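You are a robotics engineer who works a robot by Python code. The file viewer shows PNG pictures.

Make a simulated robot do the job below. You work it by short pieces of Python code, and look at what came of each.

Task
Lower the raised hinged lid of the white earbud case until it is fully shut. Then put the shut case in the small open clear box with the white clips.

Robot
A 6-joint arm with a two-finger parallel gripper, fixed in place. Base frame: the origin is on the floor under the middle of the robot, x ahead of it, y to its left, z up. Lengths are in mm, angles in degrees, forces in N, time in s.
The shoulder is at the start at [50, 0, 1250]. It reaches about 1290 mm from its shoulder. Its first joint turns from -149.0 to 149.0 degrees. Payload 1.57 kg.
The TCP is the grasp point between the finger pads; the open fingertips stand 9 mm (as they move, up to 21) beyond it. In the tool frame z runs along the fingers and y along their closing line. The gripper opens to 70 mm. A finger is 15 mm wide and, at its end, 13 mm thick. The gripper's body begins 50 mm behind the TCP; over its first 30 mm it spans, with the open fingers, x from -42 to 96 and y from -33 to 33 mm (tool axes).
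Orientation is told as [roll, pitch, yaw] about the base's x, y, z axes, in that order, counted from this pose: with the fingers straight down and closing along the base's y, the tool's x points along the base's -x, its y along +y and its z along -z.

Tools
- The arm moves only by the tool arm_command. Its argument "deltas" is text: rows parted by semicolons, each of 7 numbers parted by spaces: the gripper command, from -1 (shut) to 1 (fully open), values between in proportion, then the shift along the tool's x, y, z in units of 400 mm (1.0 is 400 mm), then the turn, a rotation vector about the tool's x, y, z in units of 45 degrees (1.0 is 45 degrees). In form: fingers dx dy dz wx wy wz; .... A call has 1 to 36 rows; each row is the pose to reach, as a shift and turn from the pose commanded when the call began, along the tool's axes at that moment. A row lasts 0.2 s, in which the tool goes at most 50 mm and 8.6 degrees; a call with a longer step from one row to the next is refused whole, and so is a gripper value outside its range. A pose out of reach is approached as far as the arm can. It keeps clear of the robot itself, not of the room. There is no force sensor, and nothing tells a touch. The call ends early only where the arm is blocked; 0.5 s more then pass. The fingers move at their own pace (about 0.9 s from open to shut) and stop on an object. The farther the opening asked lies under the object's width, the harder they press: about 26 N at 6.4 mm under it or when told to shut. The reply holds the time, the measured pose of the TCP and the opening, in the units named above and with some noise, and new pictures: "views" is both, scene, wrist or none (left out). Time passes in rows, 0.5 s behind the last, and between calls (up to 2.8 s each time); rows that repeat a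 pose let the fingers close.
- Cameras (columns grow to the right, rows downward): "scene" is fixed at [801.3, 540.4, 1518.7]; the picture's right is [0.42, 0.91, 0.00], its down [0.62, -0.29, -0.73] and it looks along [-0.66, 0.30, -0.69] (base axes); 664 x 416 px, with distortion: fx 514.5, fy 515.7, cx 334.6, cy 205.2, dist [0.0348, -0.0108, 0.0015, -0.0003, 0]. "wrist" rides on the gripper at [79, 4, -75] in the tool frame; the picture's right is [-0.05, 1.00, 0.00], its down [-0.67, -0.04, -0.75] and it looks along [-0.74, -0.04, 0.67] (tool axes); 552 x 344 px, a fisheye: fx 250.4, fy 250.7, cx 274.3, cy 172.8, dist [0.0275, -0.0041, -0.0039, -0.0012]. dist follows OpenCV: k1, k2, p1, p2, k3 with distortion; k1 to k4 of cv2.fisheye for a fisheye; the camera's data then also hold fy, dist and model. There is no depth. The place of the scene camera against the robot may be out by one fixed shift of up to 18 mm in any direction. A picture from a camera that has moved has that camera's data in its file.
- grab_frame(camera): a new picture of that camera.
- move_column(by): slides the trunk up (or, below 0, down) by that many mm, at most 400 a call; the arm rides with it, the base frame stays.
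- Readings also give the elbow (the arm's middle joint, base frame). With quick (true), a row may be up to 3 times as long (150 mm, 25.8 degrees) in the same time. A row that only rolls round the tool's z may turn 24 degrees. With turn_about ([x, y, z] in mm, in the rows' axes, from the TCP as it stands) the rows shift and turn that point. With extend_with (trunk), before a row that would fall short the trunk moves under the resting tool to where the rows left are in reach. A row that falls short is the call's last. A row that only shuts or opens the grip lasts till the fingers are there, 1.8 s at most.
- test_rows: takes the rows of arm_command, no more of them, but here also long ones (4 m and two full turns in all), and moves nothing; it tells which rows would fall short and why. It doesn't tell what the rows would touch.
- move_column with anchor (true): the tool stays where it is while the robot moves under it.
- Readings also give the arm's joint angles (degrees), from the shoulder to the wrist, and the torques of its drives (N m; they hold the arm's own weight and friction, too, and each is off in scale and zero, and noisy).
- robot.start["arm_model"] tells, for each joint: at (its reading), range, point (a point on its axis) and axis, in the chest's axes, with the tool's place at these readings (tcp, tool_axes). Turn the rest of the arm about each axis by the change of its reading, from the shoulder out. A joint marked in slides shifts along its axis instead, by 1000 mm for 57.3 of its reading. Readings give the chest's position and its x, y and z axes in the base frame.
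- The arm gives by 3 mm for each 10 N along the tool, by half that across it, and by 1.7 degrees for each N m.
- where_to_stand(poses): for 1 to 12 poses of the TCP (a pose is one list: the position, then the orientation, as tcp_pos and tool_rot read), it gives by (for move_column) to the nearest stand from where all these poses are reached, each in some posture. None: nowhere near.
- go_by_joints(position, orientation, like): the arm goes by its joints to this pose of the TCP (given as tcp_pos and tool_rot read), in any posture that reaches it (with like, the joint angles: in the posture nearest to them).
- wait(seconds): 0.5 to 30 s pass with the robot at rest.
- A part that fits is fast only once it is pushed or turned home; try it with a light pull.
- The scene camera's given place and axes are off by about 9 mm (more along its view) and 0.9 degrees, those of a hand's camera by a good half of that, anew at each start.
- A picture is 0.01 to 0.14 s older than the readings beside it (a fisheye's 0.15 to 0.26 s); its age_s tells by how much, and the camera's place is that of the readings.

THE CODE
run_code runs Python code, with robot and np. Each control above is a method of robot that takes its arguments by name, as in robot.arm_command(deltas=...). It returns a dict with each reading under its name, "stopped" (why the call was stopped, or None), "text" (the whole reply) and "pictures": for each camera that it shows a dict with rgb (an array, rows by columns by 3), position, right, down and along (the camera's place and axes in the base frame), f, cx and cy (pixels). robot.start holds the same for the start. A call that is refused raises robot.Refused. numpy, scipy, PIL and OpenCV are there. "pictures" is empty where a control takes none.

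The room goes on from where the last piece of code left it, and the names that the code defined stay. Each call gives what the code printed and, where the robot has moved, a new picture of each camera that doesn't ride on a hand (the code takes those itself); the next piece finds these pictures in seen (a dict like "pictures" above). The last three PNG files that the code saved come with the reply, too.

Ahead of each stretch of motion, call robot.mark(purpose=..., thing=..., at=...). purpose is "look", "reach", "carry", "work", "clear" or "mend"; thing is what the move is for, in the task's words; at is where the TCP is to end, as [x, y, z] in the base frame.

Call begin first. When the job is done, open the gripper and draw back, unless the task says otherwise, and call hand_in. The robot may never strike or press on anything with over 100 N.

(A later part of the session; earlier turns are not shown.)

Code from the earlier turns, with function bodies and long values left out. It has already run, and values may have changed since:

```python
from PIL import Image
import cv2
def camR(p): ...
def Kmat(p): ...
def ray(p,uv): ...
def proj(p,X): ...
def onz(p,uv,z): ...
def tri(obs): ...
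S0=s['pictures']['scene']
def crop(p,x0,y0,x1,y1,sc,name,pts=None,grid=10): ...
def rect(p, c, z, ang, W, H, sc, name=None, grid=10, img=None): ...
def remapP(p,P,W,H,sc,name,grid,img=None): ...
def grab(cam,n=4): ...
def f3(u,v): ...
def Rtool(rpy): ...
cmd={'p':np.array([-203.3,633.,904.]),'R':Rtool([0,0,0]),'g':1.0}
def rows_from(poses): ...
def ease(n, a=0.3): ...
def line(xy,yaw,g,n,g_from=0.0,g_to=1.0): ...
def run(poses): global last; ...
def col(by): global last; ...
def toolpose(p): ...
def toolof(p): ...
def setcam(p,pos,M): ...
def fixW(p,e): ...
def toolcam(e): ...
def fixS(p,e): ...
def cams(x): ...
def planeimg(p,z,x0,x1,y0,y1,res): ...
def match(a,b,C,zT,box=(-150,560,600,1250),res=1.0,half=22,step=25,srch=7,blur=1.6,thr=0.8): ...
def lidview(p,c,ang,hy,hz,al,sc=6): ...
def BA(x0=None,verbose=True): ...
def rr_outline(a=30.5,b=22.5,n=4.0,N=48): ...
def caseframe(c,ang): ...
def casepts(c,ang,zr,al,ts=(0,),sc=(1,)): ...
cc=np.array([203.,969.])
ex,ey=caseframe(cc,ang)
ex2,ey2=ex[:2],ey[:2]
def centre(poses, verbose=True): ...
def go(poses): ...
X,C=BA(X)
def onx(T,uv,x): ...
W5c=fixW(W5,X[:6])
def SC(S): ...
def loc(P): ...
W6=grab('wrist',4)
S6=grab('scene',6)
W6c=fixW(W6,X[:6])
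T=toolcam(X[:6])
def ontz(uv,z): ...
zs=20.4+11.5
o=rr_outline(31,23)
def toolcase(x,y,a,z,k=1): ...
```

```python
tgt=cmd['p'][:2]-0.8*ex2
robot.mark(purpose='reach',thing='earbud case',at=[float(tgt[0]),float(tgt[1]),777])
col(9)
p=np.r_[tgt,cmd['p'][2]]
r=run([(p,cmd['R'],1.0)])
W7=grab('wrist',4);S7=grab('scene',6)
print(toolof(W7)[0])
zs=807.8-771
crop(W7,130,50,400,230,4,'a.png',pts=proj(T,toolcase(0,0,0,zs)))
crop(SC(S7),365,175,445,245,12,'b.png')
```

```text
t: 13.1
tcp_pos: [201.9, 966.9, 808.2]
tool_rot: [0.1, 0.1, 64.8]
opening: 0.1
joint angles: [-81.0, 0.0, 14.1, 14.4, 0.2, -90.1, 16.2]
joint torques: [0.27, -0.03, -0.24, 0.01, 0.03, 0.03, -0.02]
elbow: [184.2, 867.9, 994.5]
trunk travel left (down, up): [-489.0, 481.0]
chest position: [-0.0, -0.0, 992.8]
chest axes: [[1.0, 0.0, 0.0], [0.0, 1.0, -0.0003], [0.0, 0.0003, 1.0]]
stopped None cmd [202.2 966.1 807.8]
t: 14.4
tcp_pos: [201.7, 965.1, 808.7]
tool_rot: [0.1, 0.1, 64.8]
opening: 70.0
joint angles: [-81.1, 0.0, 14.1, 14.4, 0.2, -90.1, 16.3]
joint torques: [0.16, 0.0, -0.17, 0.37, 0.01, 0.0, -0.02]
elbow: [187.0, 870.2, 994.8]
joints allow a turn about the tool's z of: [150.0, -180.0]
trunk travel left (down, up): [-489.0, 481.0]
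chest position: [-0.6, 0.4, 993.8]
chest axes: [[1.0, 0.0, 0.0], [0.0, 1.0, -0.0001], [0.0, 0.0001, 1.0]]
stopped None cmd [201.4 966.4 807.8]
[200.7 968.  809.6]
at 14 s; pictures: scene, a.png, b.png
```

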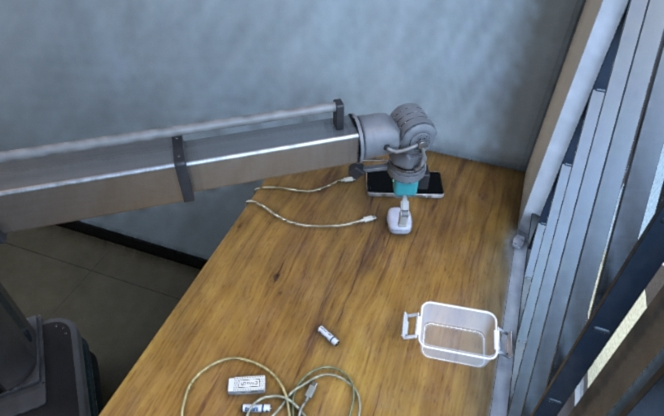

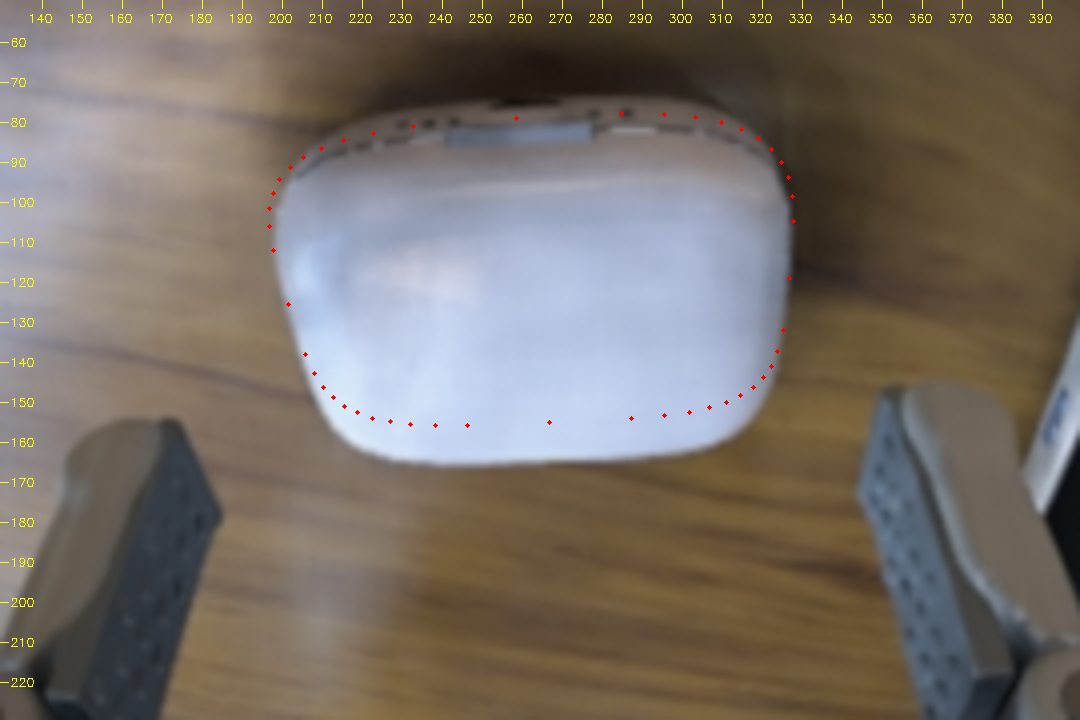

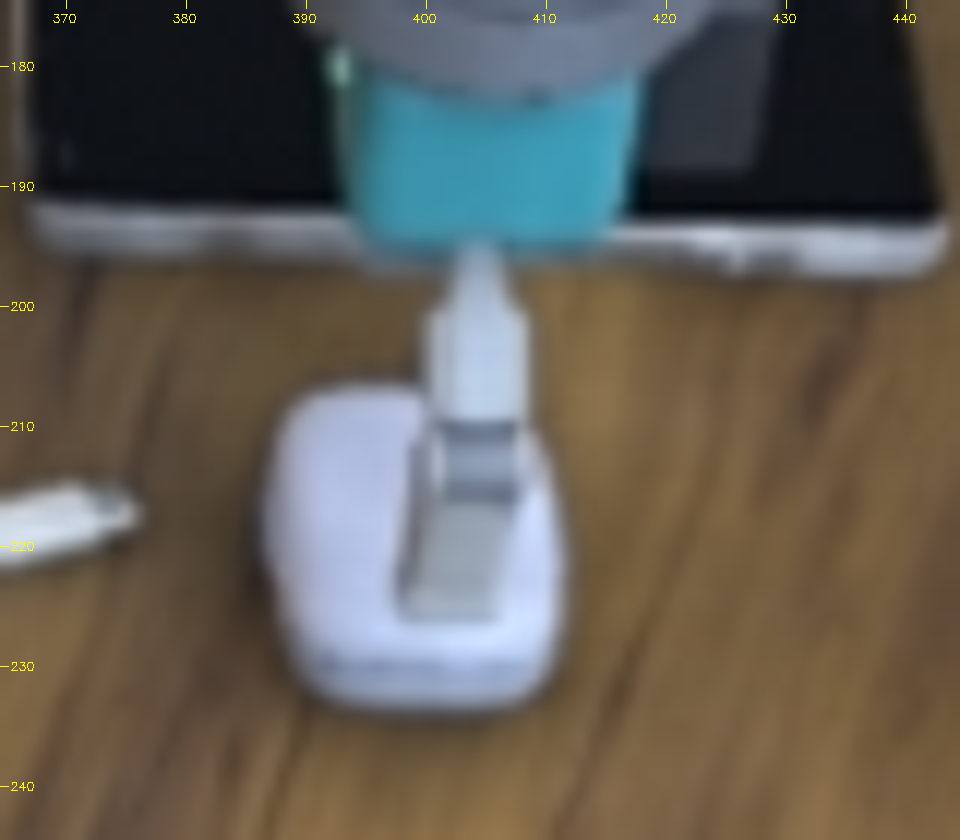

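```python
cmd['p'][2]=808.5
col(-31.5)
r=run([(cmd['p'].copy(),cmd['R'],0.55)])
W8=grab('wrist',4);S8=grab('scene',6)
print(toolof(W8)[0])
crop(W8,110,70,430,270,4,'a.png',pts=proj(T,toolcase(0,0,0,6)))
crop(SC(S8),365,175,445,250,12,'b.png')
```

```text
t: 15.5
tcp_pos: [201.6, 966.7, 775.6]
tool_rot: [0.1, 0.1, 64.8]
opening: 70.0
joint angles: [-81.1, 0.0, 14.1, 14.4, 0.2, -90.1, 16.3]
joint torques: [0.5, 0.0, -0.04, 0.03, 0.03, -0.01, -0.02]
elbow: [185.5, 865.8, 963.5]
trunk travel left (down, up): [-458.0, 512.0]
chest position: [0.8, 0.4, 963.0]
chest axes: [[1.0, 0.0, 0.0], [0.0, 1.0, -0.0001], [0.0, 0.0001, 1.0]]
stopped None cmd [201.4 966.4 777. ]
t: 16.5
tcp_pos: [201.7, 966.7, 776.0]
tool_rot: [0.1, 0.2, 64.8]
opening: 60.9
joint angles: [-81.1, 0.0, 14.2, 14.4, 0.2, -90.1, 16.3]
joint torques: [-0.34, 0.01, -0.12, -0.08, 0.03, -0.05, -0.02]
elbow: [184.2, 866.4, 963.5]
joints allow a turn about the tool's z of: [150.0, -180.0]
trunk travel left (down, up): [-458.0, 512.0]
chest position: [0.7, 0.2, 963.0]
chest axes: [[1.0, 0.0, 0.0001], [0.0, 1.0, 0.0002], [-0.0001, -0.0002, 1.0]]
stopped None cmd [201.4 966.4 777. ]
[199.8 967.1 779.4]
at 17 s; pictures: scene, a.png, b.png
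```

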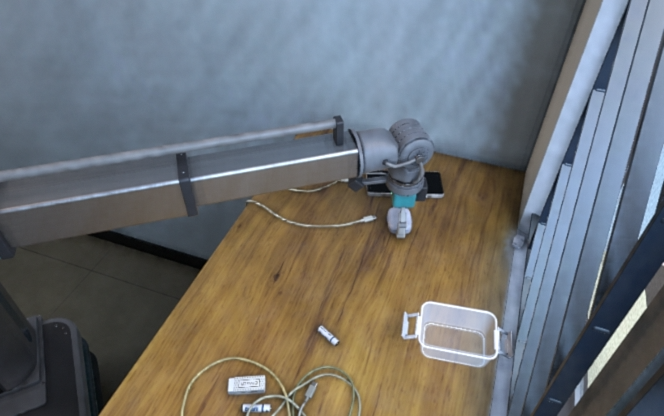

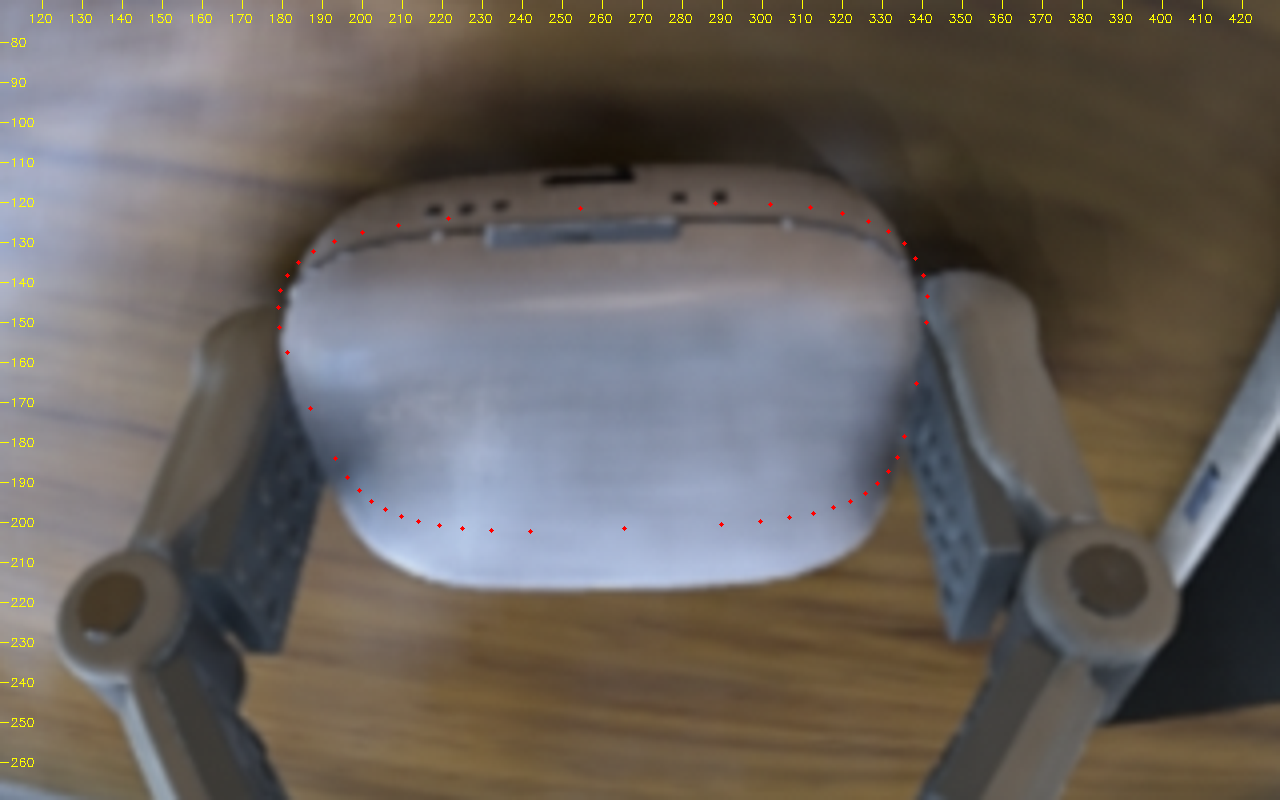

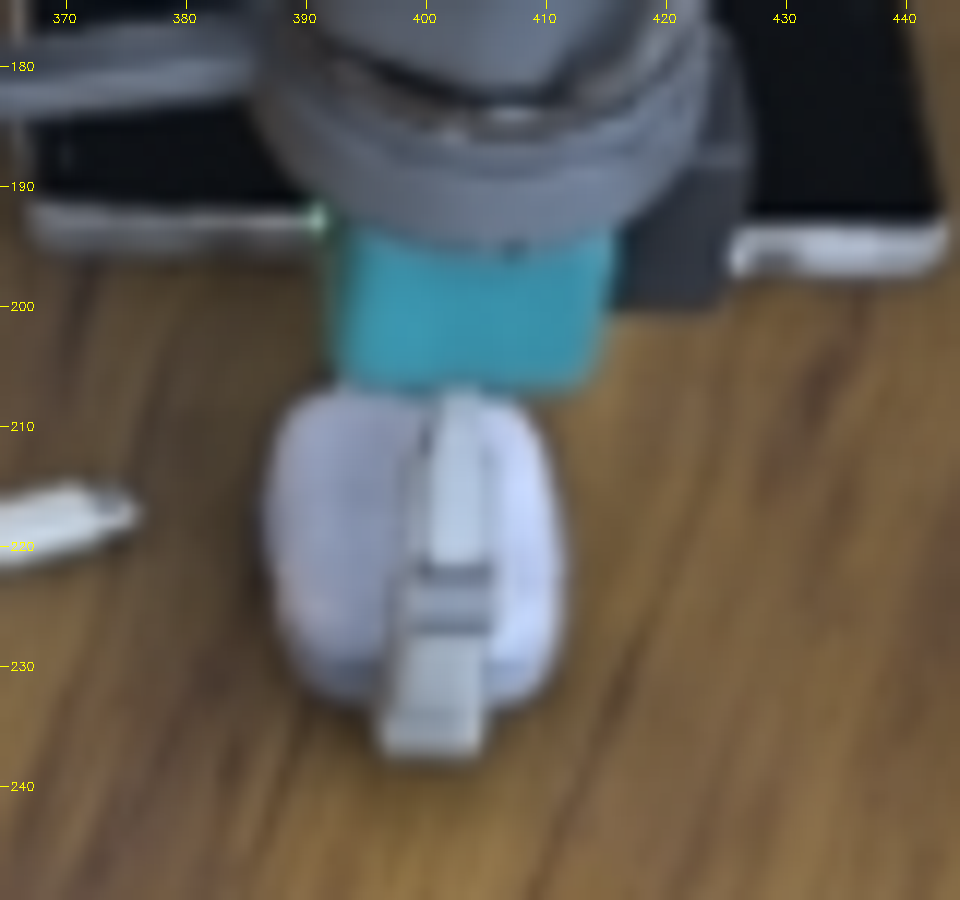

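```python
def rrect(a,b,r,N=7,M=6):
    pts=[]
    cs=[(a-r,b-r),(-(a-r),b-r),(-(a-r),-(b-r)),(a-r,-(b-r))]
    for k,(cx,cy) in enumerate(cs):
        t=np.radians(90*k+np.linspace(0,90,N));arc=np.c_[cx+r*np.cos(t),cy+r*np.sin(t)];pts+=list(arc)
        nx,ny=cs[(k+1)%4];t1=np.radians(90*(k+1));e=np.array([nx+r*np.cos(t1),ny+r*np.sin(t1)])
        pts+=[arc[-1]+(e-arc[-1])*u for u in np.linspace(0,1,M+2)[1:-1]]
    return np.array(pts)
def boxpts(b):
    cx,cy,an,zr,a,bb,r,zb,a2,b2,r2=b;e1,e2=caseframe(None,an)
    o1=rrect(a,bb,r);o2=rrect(a2,b2,r2)
    return np.array([cx,cy,zr])+o1[:,:1]*e1+o1[:,1:]*e2,np.array([cx,cy,zb])+o2[:,:1]*e1+o2[:,1:]*e2
from scipy.ndimage import map_coordinates,gaussian_filter
from scipy.optimize import minimize
def ridge(p,s1=0.7,s2=2.5):
    g=p['rgb'].astype(float).min(-1);return gaussian_filter(g,s1)-gaussian_filter(g,s2)
def samp(I,uv): return map_coordinates(I,[uv[:,1],uv[:,0]],order=3,mode='constant',prefilter=False)
Rg={n:ridge(C[n]) for n in('S','W3','W2')}
def score(b,use=('S',)):
    r,bt=boxpts(b);return -sum(samp(Rg[n],proj(C[n],r)).mean()+samp(Rg[n],proj(C[n],bt)).mean() for n in use)
c0=onz(C['S'],proj(S0,[467,909.5,817]),803);print(c0)
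b0=np.array([c0[0],c0[1],53,803,59.5,41.5,14,760,49,32,11.])
fr=[0,1,2,3,4,5,6,8,9,10]
def fit(b0,use,fr):
    def fn(v):
        b=b0.copy();b[fr]=v;return score(b,use)
    so=minimize(fn,b0[fr],method='Powell');b=b0.copy();b[fr]=so.x;return b,so.fun
bS,sc_=fit(b0,('S',),fr);print(bS,sc_)
allp=np.vstack(boxpts(bS))
crop(C['S'],395,285,525,385,8,'a.png',pts=proj(C['S'],allp))
crop(C['W3'],0,40,100,180,7,'b.png',pts=proj(C['W3'],allp))
# window: sill edge and vertical members
n45=np.array([1,1])/2**.5
print('box along normal',bS[:2]@n45)
print('table edge',[onz(C['S'],uv,758)[:2]@n45 for uv in[(512,245),(490,415)]],[onz(C['W3'],f3(*uv),758)[:2]@n45 for uv in[(350,455),(660,515)]])
def vline(obs):
    A=[];b=[]
    for p,uv in obs:
        d=ray(p,uv)[:2];n=np.array([-d[1],d[0]]);n/=np.linalg.norm(n);A.append(n);b.append(n@p['position'][:2])
    return np.linalg.lstsq(np.array(A),np.array(b),rcond=None)[0]
m=vline([(C['S'],(600,325)),(C['W2'],f3(150,850))]);print('mullion',m,m@n45)
m=vline([(C['W3'],f3(200,750)),(C['W2'],f3(330,910))]);print('bar',m,m@n45)
```

```text
[475.4 914.7 803. ]
[476.1 913.1  53.3 804.4  58.5  41.5  14.1 760.   48.6  31.1  11.6] -60.46009591016548
box along normal 982.3368917953596
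table edge [np.float64(1049.1159283839881), np.float64(1054.6390844434493)] [np.float64(1053.0074501633496), np.float64(1053.737934604487)]
mullion [679.2 837.5] 1072.4638950834094
bar [-23019.   -4713.7] -19610.00661547036
at 17 s; pictures: a.png, b.png
```

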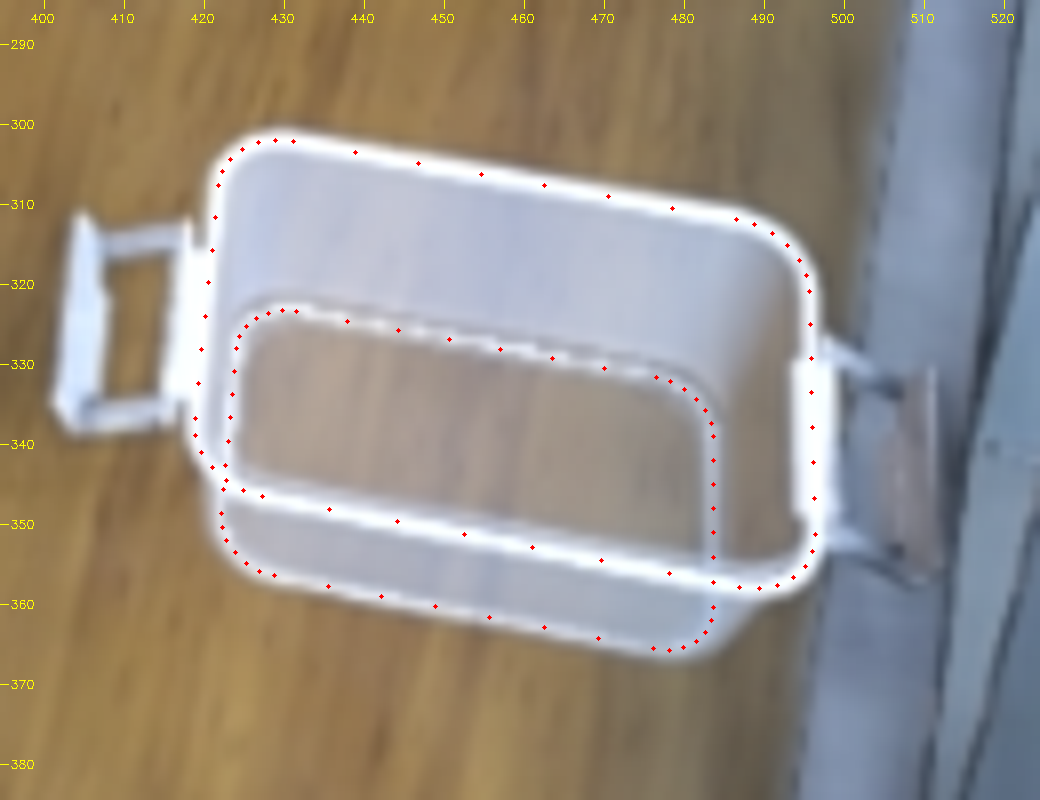

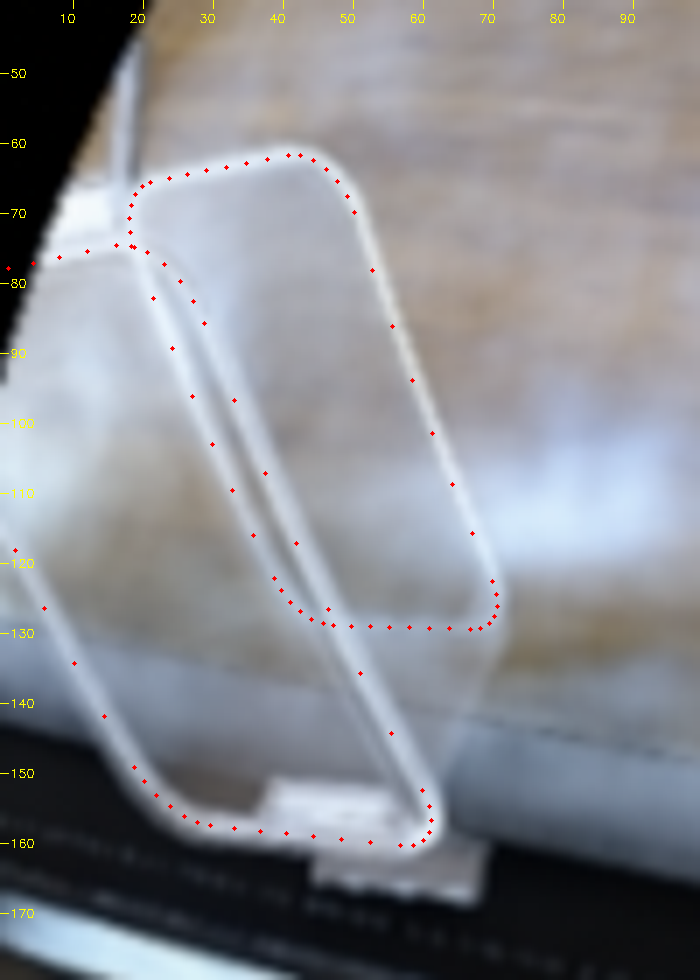

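```python
bc=bS[:2].copy();bang=bS[2]
robot.mark(purpose='carry',thing='shut earbud case',at=[float(bc[0]),float(bc[1]),779])
col(68)
cmd['R']=Rtool([0,0,64.7])
r=go(line(bc,bang-90,0.55,17))
W9=grab('wrist',4);S9=grab('scene',6)
print(toolof(W9)[0])
W9c=fixW(W9,X[:6])
crop(W9c,90,0,450,270,3,'a.png',pts=proj(W9c,allp))
t9,R9=toolof(W9)
crop(SC(S9),390,250,540,385,7,'b.png',pts=proj(C['S'],np.vstack([allp,[np.r_[bc,845]+R9@[-7.8,y,-24.2] for y in(-41.2,41.2)]])))
```

```text
t: 17.6
tcp_pos: [200.8, 965.8, 845.7]
tool_rot: [0.1, 0.2, 64.8]
opening: 60.9
joint angles: [-81.1, 0.0, 14.2, 14.4, 0.2, -90.1, 16.3]
joint torques: [0.15, -0.02, 0.33, 0.2, 0.07, 0.1, -0.02]
elbow: [188.7, 865.9, 1035.5]
trunk travel left (down, up): [-526.0, 444.0]
chest position: [-1.1, 0.4, 1031.4]
chest axes: [[1.0, 0.0, 0.0001], [0.0, 1.0, 0.0003], [-0.0001, -0.0003, 1.0]]
stopped None cmd [201.4 966.4 845. ]
band -3.0 1.0 9
t: 21.5
tcp_pos: [476.4, 913.1, 844.0]
tool_rot: [-0.2, 0.0, -36.8]
opening: 60.9
joint angles: [-65.0, 0.0, 15.0, 15.2, 0.0, -90.2, 101.8]
joint torques: [-0.72, -0.01, -0.29, -0.07, -0.07, 0.06, -0.05]
elbow: [435.7, 821.0, 1031.7]
joints allow a turn about the tool's z of: [70.0, -270.0]
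trunk travel left (down, up): [-526.0, 444.0]
chest position: [-1.1, 1.1, 1031.1]
chest axes: [[1.0, 0.0, -0.0001], [0.0, 1.0, -0.0002], [0.0001, 0.0002, 1.0]]
stopped None cmd [476.1 913.1 844. ]
[475.1 914.5 845.3]
at 22 s; pictures: scene, a.png, b.png
```

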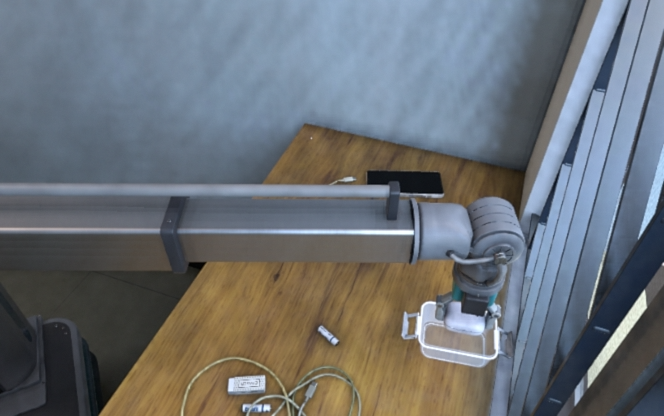

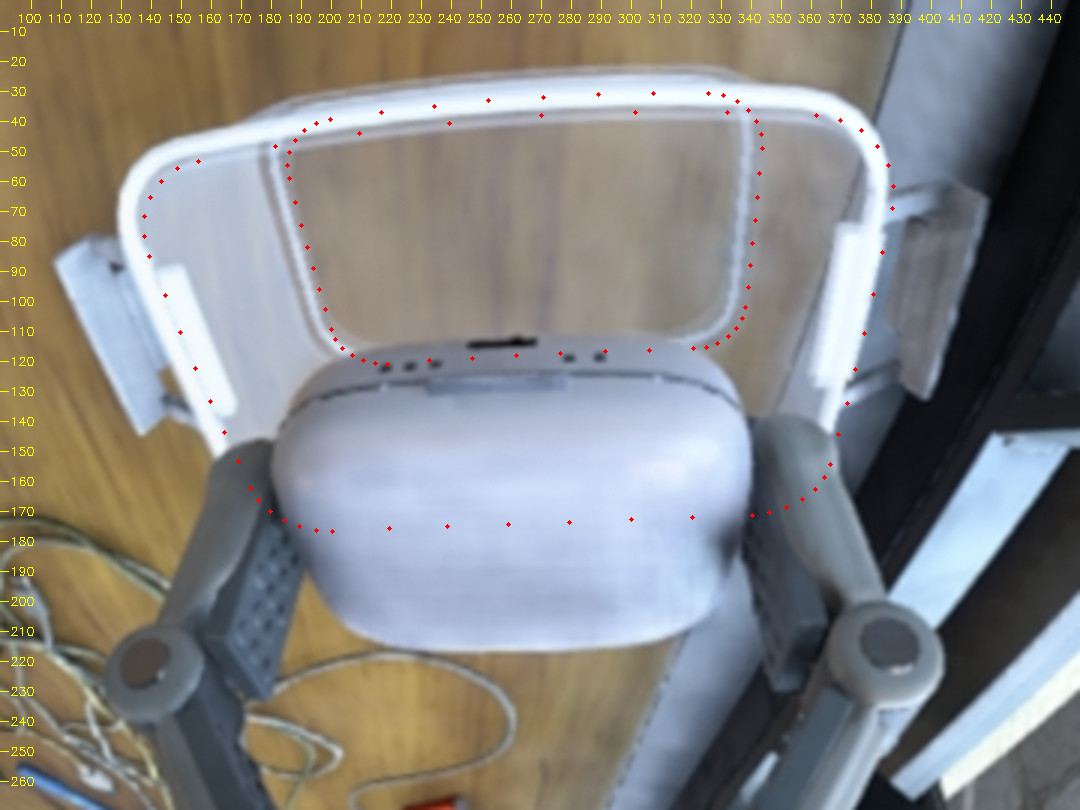

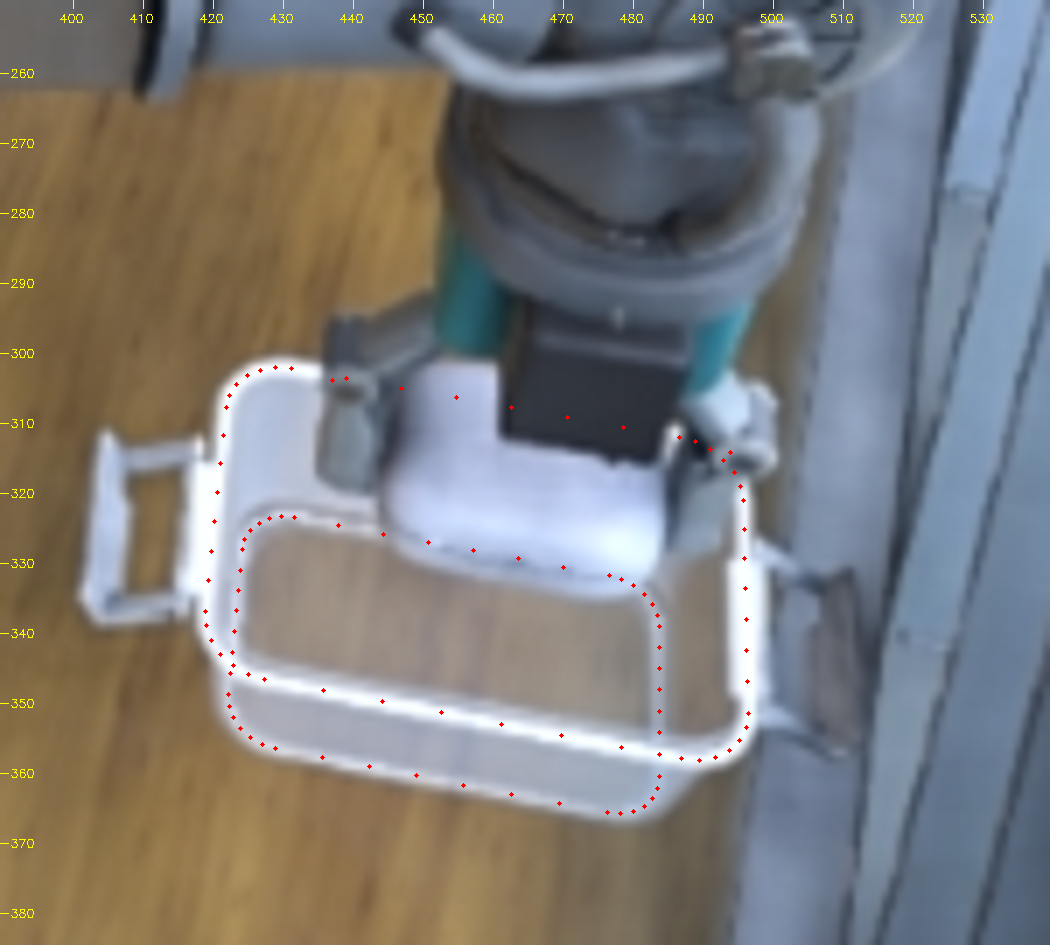

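```python
Tb=dict(T);Tb['rgb']=W9['rgb']
g=W9['rgb'].astype(float).min(-1);Rw=gaussian_filter(g,1.5)-gaussian_filter(g,6)
def tb(v):
    x,y,a,zr,dz=v;c,s_=np.cos(np.radians(a)),np.sin(np.radians(a));out=[]
    for o_,z in((rrect(58.5,41.5,14.1),zr),(rrect(48.6,31.1,11.6),zr+dz)):
        u,w=o_[:,1],o_[:,0];out.append(np.c_[x+c*u-s_*w,y+s_*u+c*w,np.full(len(u),z)])
    return out
r0,b0_=tb([0,-2,0,40,44.4]);mr=(r0[:,0]>18)|((r0[:,0]>-8)&(r0[:,0]<-2));mb=(b0_[:,0]<22)&(b0_[:,0]>-26)
def sc2(v):
    r_,b_=tb(v);return -samp(Rw,proj(Tb,r_[mr])).mean()-samp(Rw,proj(Tb,b_[mb])).mean()
so=minimize(sc2,[1,-2,0,40,44.4],method='Nelder-Mead',options=dict(initial_simplex=np.array([1,-2,0,40,44.4])+np.vstack([np.zeros(5),np.eye(5)])))
print(so.x,so.fun)
crop(Tb,90,0,450,200,3,'a.png',pts=proj(Tb,np.vstack(tb(so.x))))
for n,uv in dict(clipL=(160,115),clipR=(365,100)).items(): print(n,ontz(uv,so.x[3]))
```

```text
[ 0.6 -2.8  0.2 41.5 44.8] -67.11411765097395
clipL [  6.  -54.1  41.5]
clipR [ 8.  50.4 41.5]
at 22 s; pictures: a.png
```

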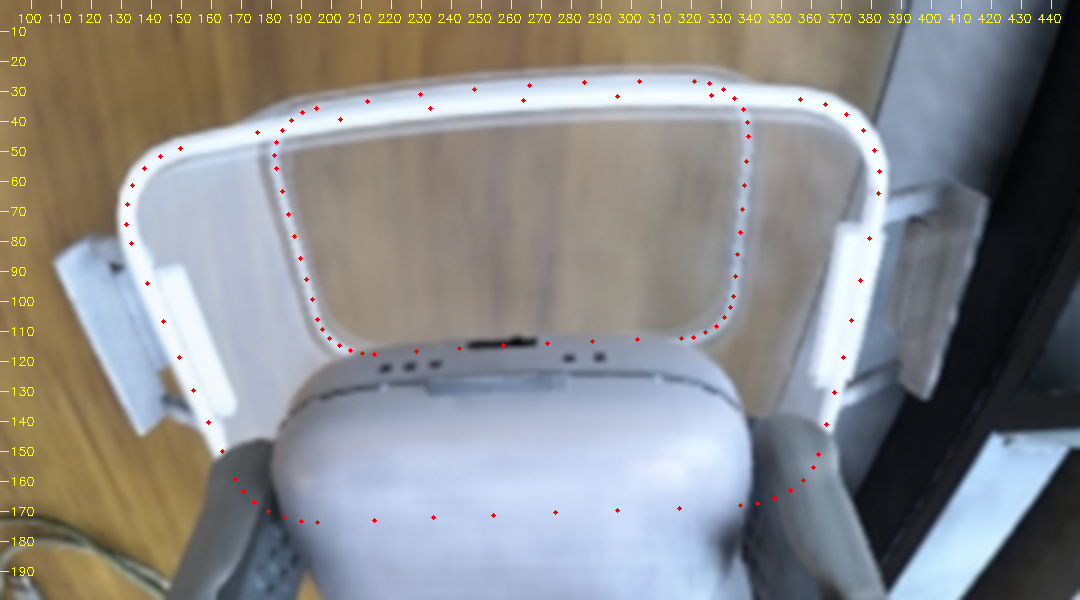

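```python
sh=cmd['R']@np.array([0.5,-2.3,0]);p=cmd['p']+[sh[0],sh[1],0]
robot.mark(purpose='carry',thing='shut earbud case',at=[float(p[0]),float(p[1]),778.5])
r=run([(p,cmd['R'],0.55)])
Wq=grab('wrist',3);g=Wq['rgb'].astype(float).min(-1);Rw=gaussian_filter(g,1.5)-gaussian_filter(g,6)
so=minimize(sc2,[0,-1,0,41,44.6],method='Nelder-Mead',options=dict(initial_simplex=np.array([0,-1,0,41,44.6])+np.vstack([np.zeros(5),np.eye(5)])))
print(so.x,so.fun)
assert abs(so.x[1])<1.8 and abs(so.x[0])<3
r=col(-66.5)
```

```text
t: 22.0
tcp_pos: [473.8, 913.0, 846.1]
tool_rot: [-0.2, 0.0, -36.7]
opening: 60.9
joint angles: [-65.1, 0.0, 15.0, 15.2, 0.0, -90.1, 101.8]
joint torques: [-0.43, -0.02, 0.44, 0.39, -0.08, 0.09, 0.01]
elbow: [432.9, 819.6, 1032.1]
joints allow a turn about the tool's z of: [70.0, -270.0]
trunk travel left (down, up): [-526.0, 444.0]
chest position: [-1.2, 1.0, 1031.1]
chest axes: [[1.0, 0.0, 0.0], [0.0, 1.0, -0.0001], [0.0, 0.0001, 1.0]]
stopped None cmd [474.4 911.5 845. ]
[ 0.1 -2.5  0.1 41.4 44.6] -66.25924713423302
Traceback (most recent call last):
  File "code28", line 8, in <module>
    assert abs(so.x[1])<1.8 and abs(so.x[0])<3
           ^^^^^^^^^^^^^^^^^^^^^^^^^^^^^^^^^^^
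AssertionError
at 22 s; pictures: scene
```

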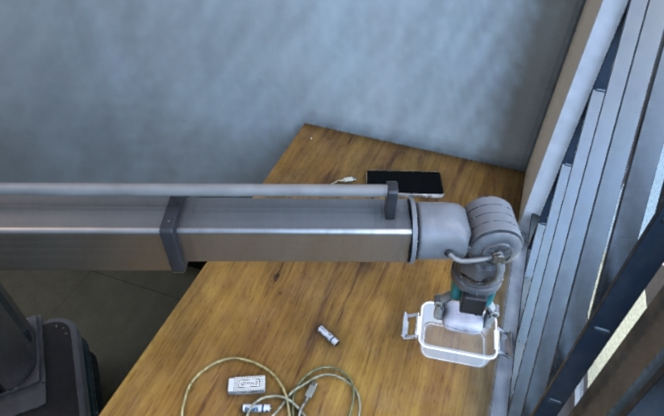

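```python
W10=grab('wrist',4);S10=grab('scene',6)
print(toolof(W10)[0])
Image.fromarray(W10['rgb']).resize((1380,860),Image.BICUBIC).save('a.png')
crop(SC(S10),390,270,540,385,7,'b.png',pts=proj(C['S'],allp))
```

```text
[473.4 914.1 845.4]
at 22 s; pictures: a.png, b.png
```

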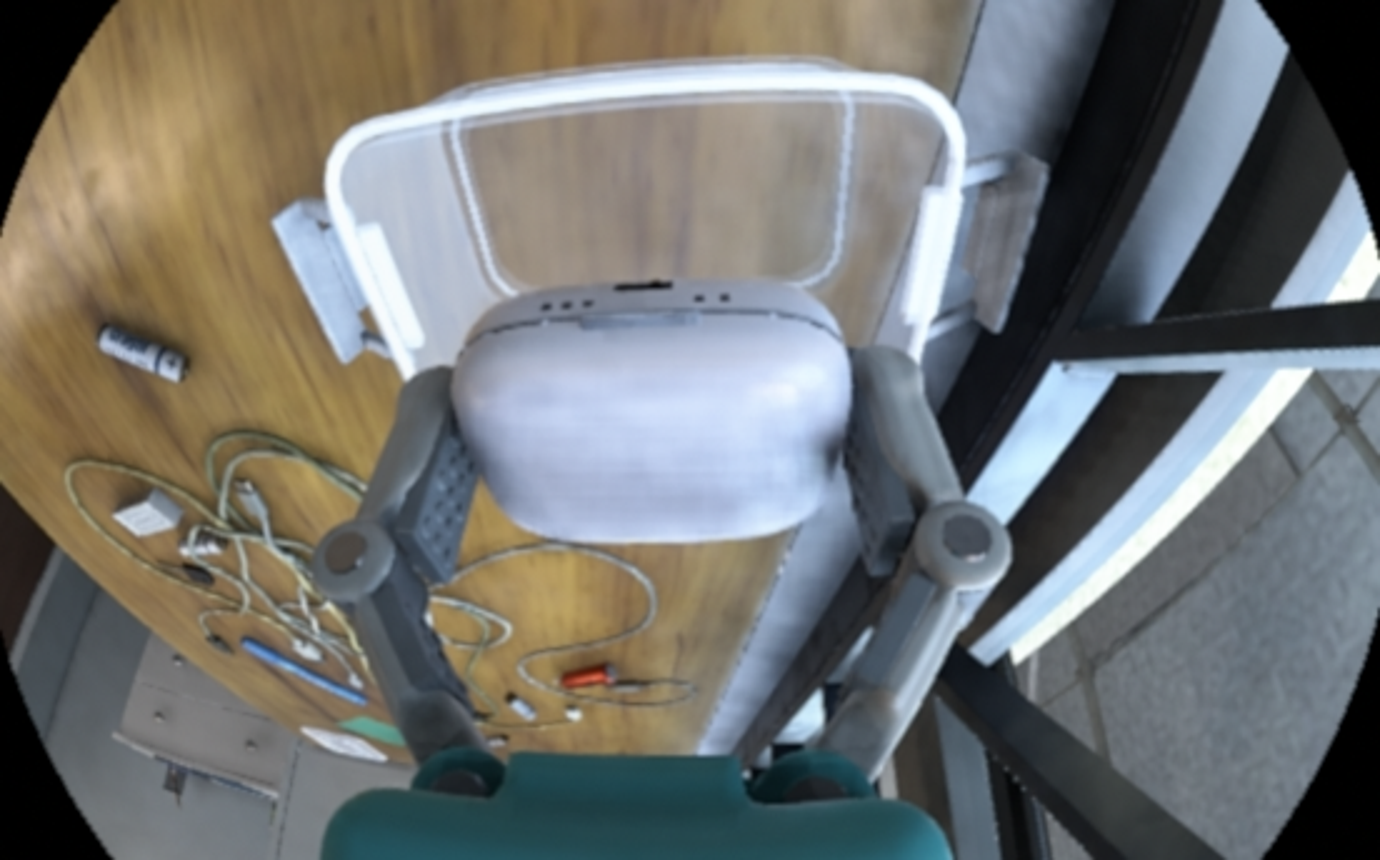

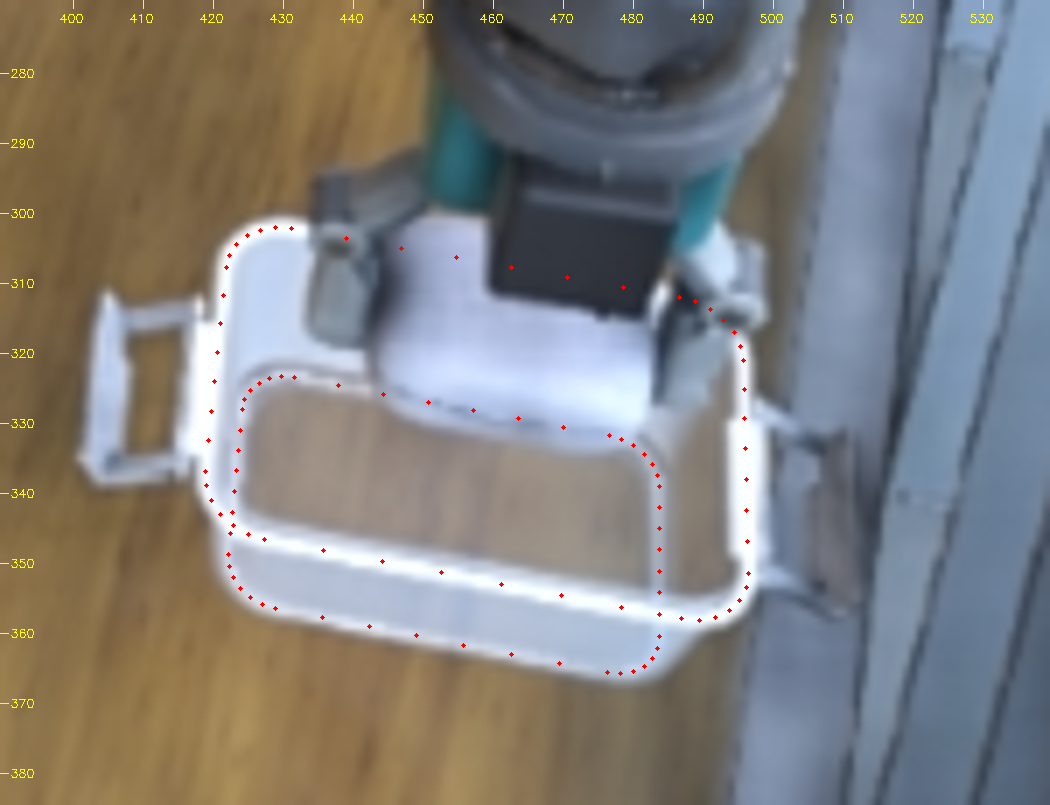

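```python
for i in range(2):
    rr=robot.grab_frame(camera='wrist');Wq=rr['pictures']['wrist'];g=Wq['rgb'].astype(float).min(-1);Rw=gaussian_filter(g,1.5)-gaussian_filter(g,6)
    so=minimize(sc2,[0,-1,0,41,44.6],method='Nelder-Mead',options=dict(initial_simplex=np.array([0,-1,0,41,44.6])+np.vstack([np.zeros(5),np.eye(5)])))
    print(so.x,so.fun,Wq['age_s'],rr['taken'])
a=S9['rgb'][255:315,455:505,1].astype(np.float32);b=S10['rgb'][255:315,455:505,1].astype(np.float32)
print(cv2.phaseCorrelate(a,b,cv2.createHanningWindow(a.shape[::-1],cv2.CV_32F)))
Rt=cmd['R']
for y,uv in((-41.2,(438.3,304.2)),(41.2,(493.6,313.4))):
    P=onz(C['S'],uv,845+24.2);print(Rt.T@(P-np.r_[bc,845]))
```

```text
[ 0.2 -2.5  0.  41.4 44.6] -68.2843738189058 0.219 
[ 0.1 -2.5  0.  41.4 44.6] -66.17855314682615 0.219 
((-1.3043127349961665, -0.4217543186993211), 0.8224351765314738)
[ -7.8 -39.1 -24.2]
[ -6.8  41.  -24.2]
at 22 s; pictures: none, as the robot has not moved
```

```python
robot.mark(purpose='carry',thing='shut earbud case',at=[474.4,911.5,778.5])
r=col(-66.5)
W10=grab('wrist',4);S10=grab('scene',6)
Image.fromarray(W10['rgb']).resize((1380,860),Image.BICUBIC).save('a.png')
crop(SC(S10),390,270,540,385,7,'b.png',pts=proj(C['S'],allp))
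```

```text
t: 23.1
tcp_pos: [474.4, 912.9, 778.6]
tool_rot: [0.0, 0.0, -36.8]
opening: 60.6
joint angles: [-65.0, 0.0, 15.0, 15.2, 0.0, -90.1, 101.8]
joint torques: [-0.85, -0.02, -0.71, -0.54, -0.03, -0.3, -0.08]
elbow: [431.0, 822.9, 961.8]
trunk travel left (down, up): [-459.0, 511.0]
chest position: [-0.3, -0.6, 963.5]
chest axes: [[1.0, 0.0, 0.0006], [0.0, 1.0, 0.001], [-0.0006, -0.001, 1.0]]
stopped None cmd [474.4 911.5 778.5]
at 23 s; pictures: scene, a.png, b.png
```

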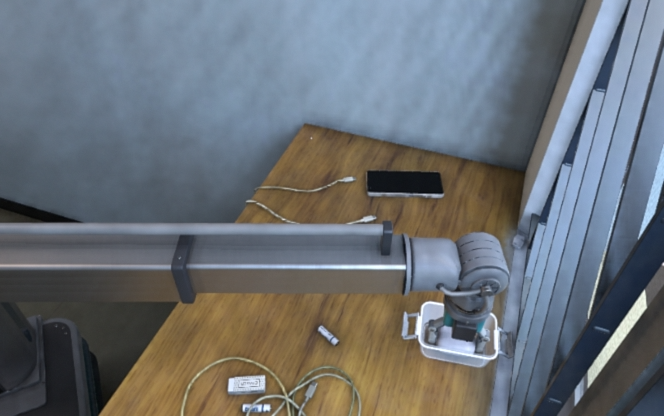

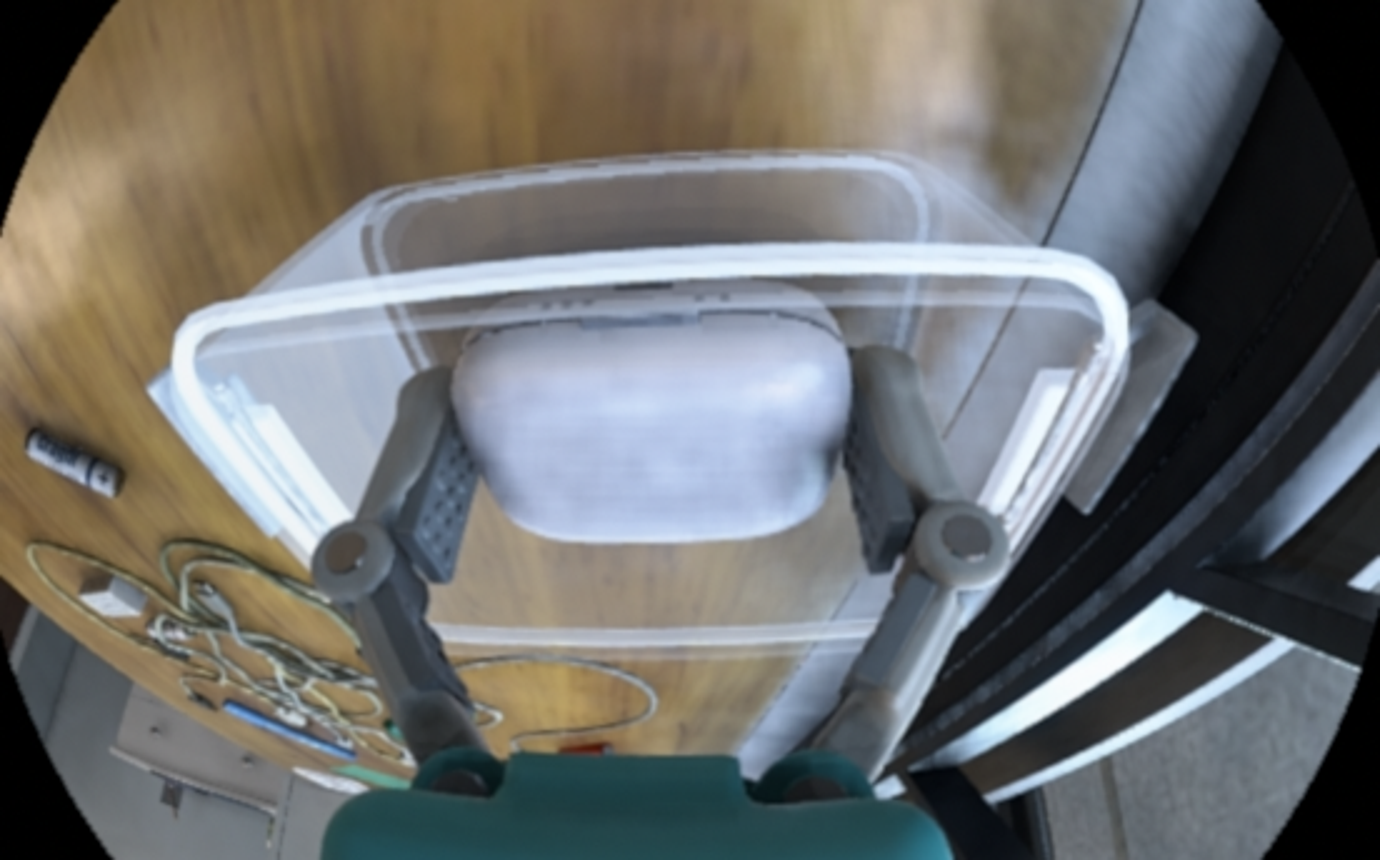

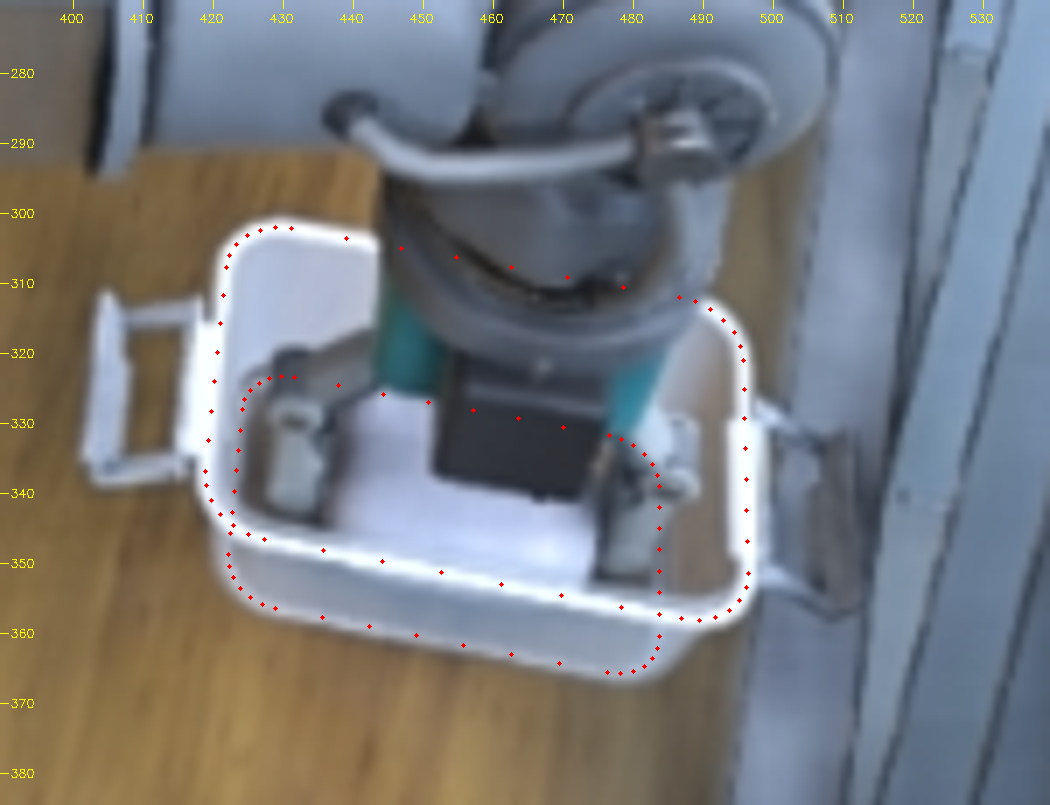

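```python
robot.mark(purpose='clear',thing='shut earbud case',at=[474.4,911.5,898.5])
r=run([(cmd['p'].copy(),cmd['R'],0.89)])
assert r['opening']>64
r=col(120)
W11=grab('wrist',4);S11=grab('scene',6)
Image.fromarray(W11['rgb']).resize((1380,860),Image.BICUBIC).save('a.png')
crop(SC(S11),390,270,540,385,7,'b.png',pts=proj(C['S'],boxpts(bS)[0]))
crop(W11,190,0,340,110,7,'c.png')
```

```text
t: 23.7
tcp_pos: [474.4, 913.0, 778.4]
tool_rot: [0.0, 0.0, -36.8]
opening: 65.5
joint angles: [-65.1, 0.0, 14.9, 15.2, 0.0, -90.0, 101.8]
joint torques: [0.08, -0.01, 0.21, 0.31, 0.08, -0.05, -0.03]
elbow: [433.6, 820.2, 964.3]
joints allow a turn about the tool's z of: [70.0, -270.0]
trunk travel left (down, up): [-459.0, 511.0]
chest position: [-0.5, 0.4, 966.0]
chest axes: [[1.0, 0.0, 0.0], [0.0, 1.0, -0.0001], [0.0, 0.0001, 1.0]]
stopped None cmd [474.4 911.5 778.5]
t: 25.6
tcp_pos: [474.8, 913.1, 898.9]
tool_rot: [-0.1, 0.0, -36.8]
opening: 65.5
joint angles: [-65.1, 0.0, 14.9, 15.2, 0.0, -90.0, 101.8]
joint torques: [-0.01, -0.01, -0.28, 0.02, 0.03, 0.02, -0.02]
elbow: [433.0, 817.1, 1085.2]
trunk travel left (down, up): [-579.0, 391.0]
chest position: [-0.3, -0.0, 1083.0]
chest axes: [[1.0, 0.0, -0.0001], [0.0, 1.0, -0.0003], [0.0001, 0.0003, 1.0]]
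stopped None cmd [474.4 911.5 898.5]
at 26 s; pictures: scene, a.png, b.png, c.png
```

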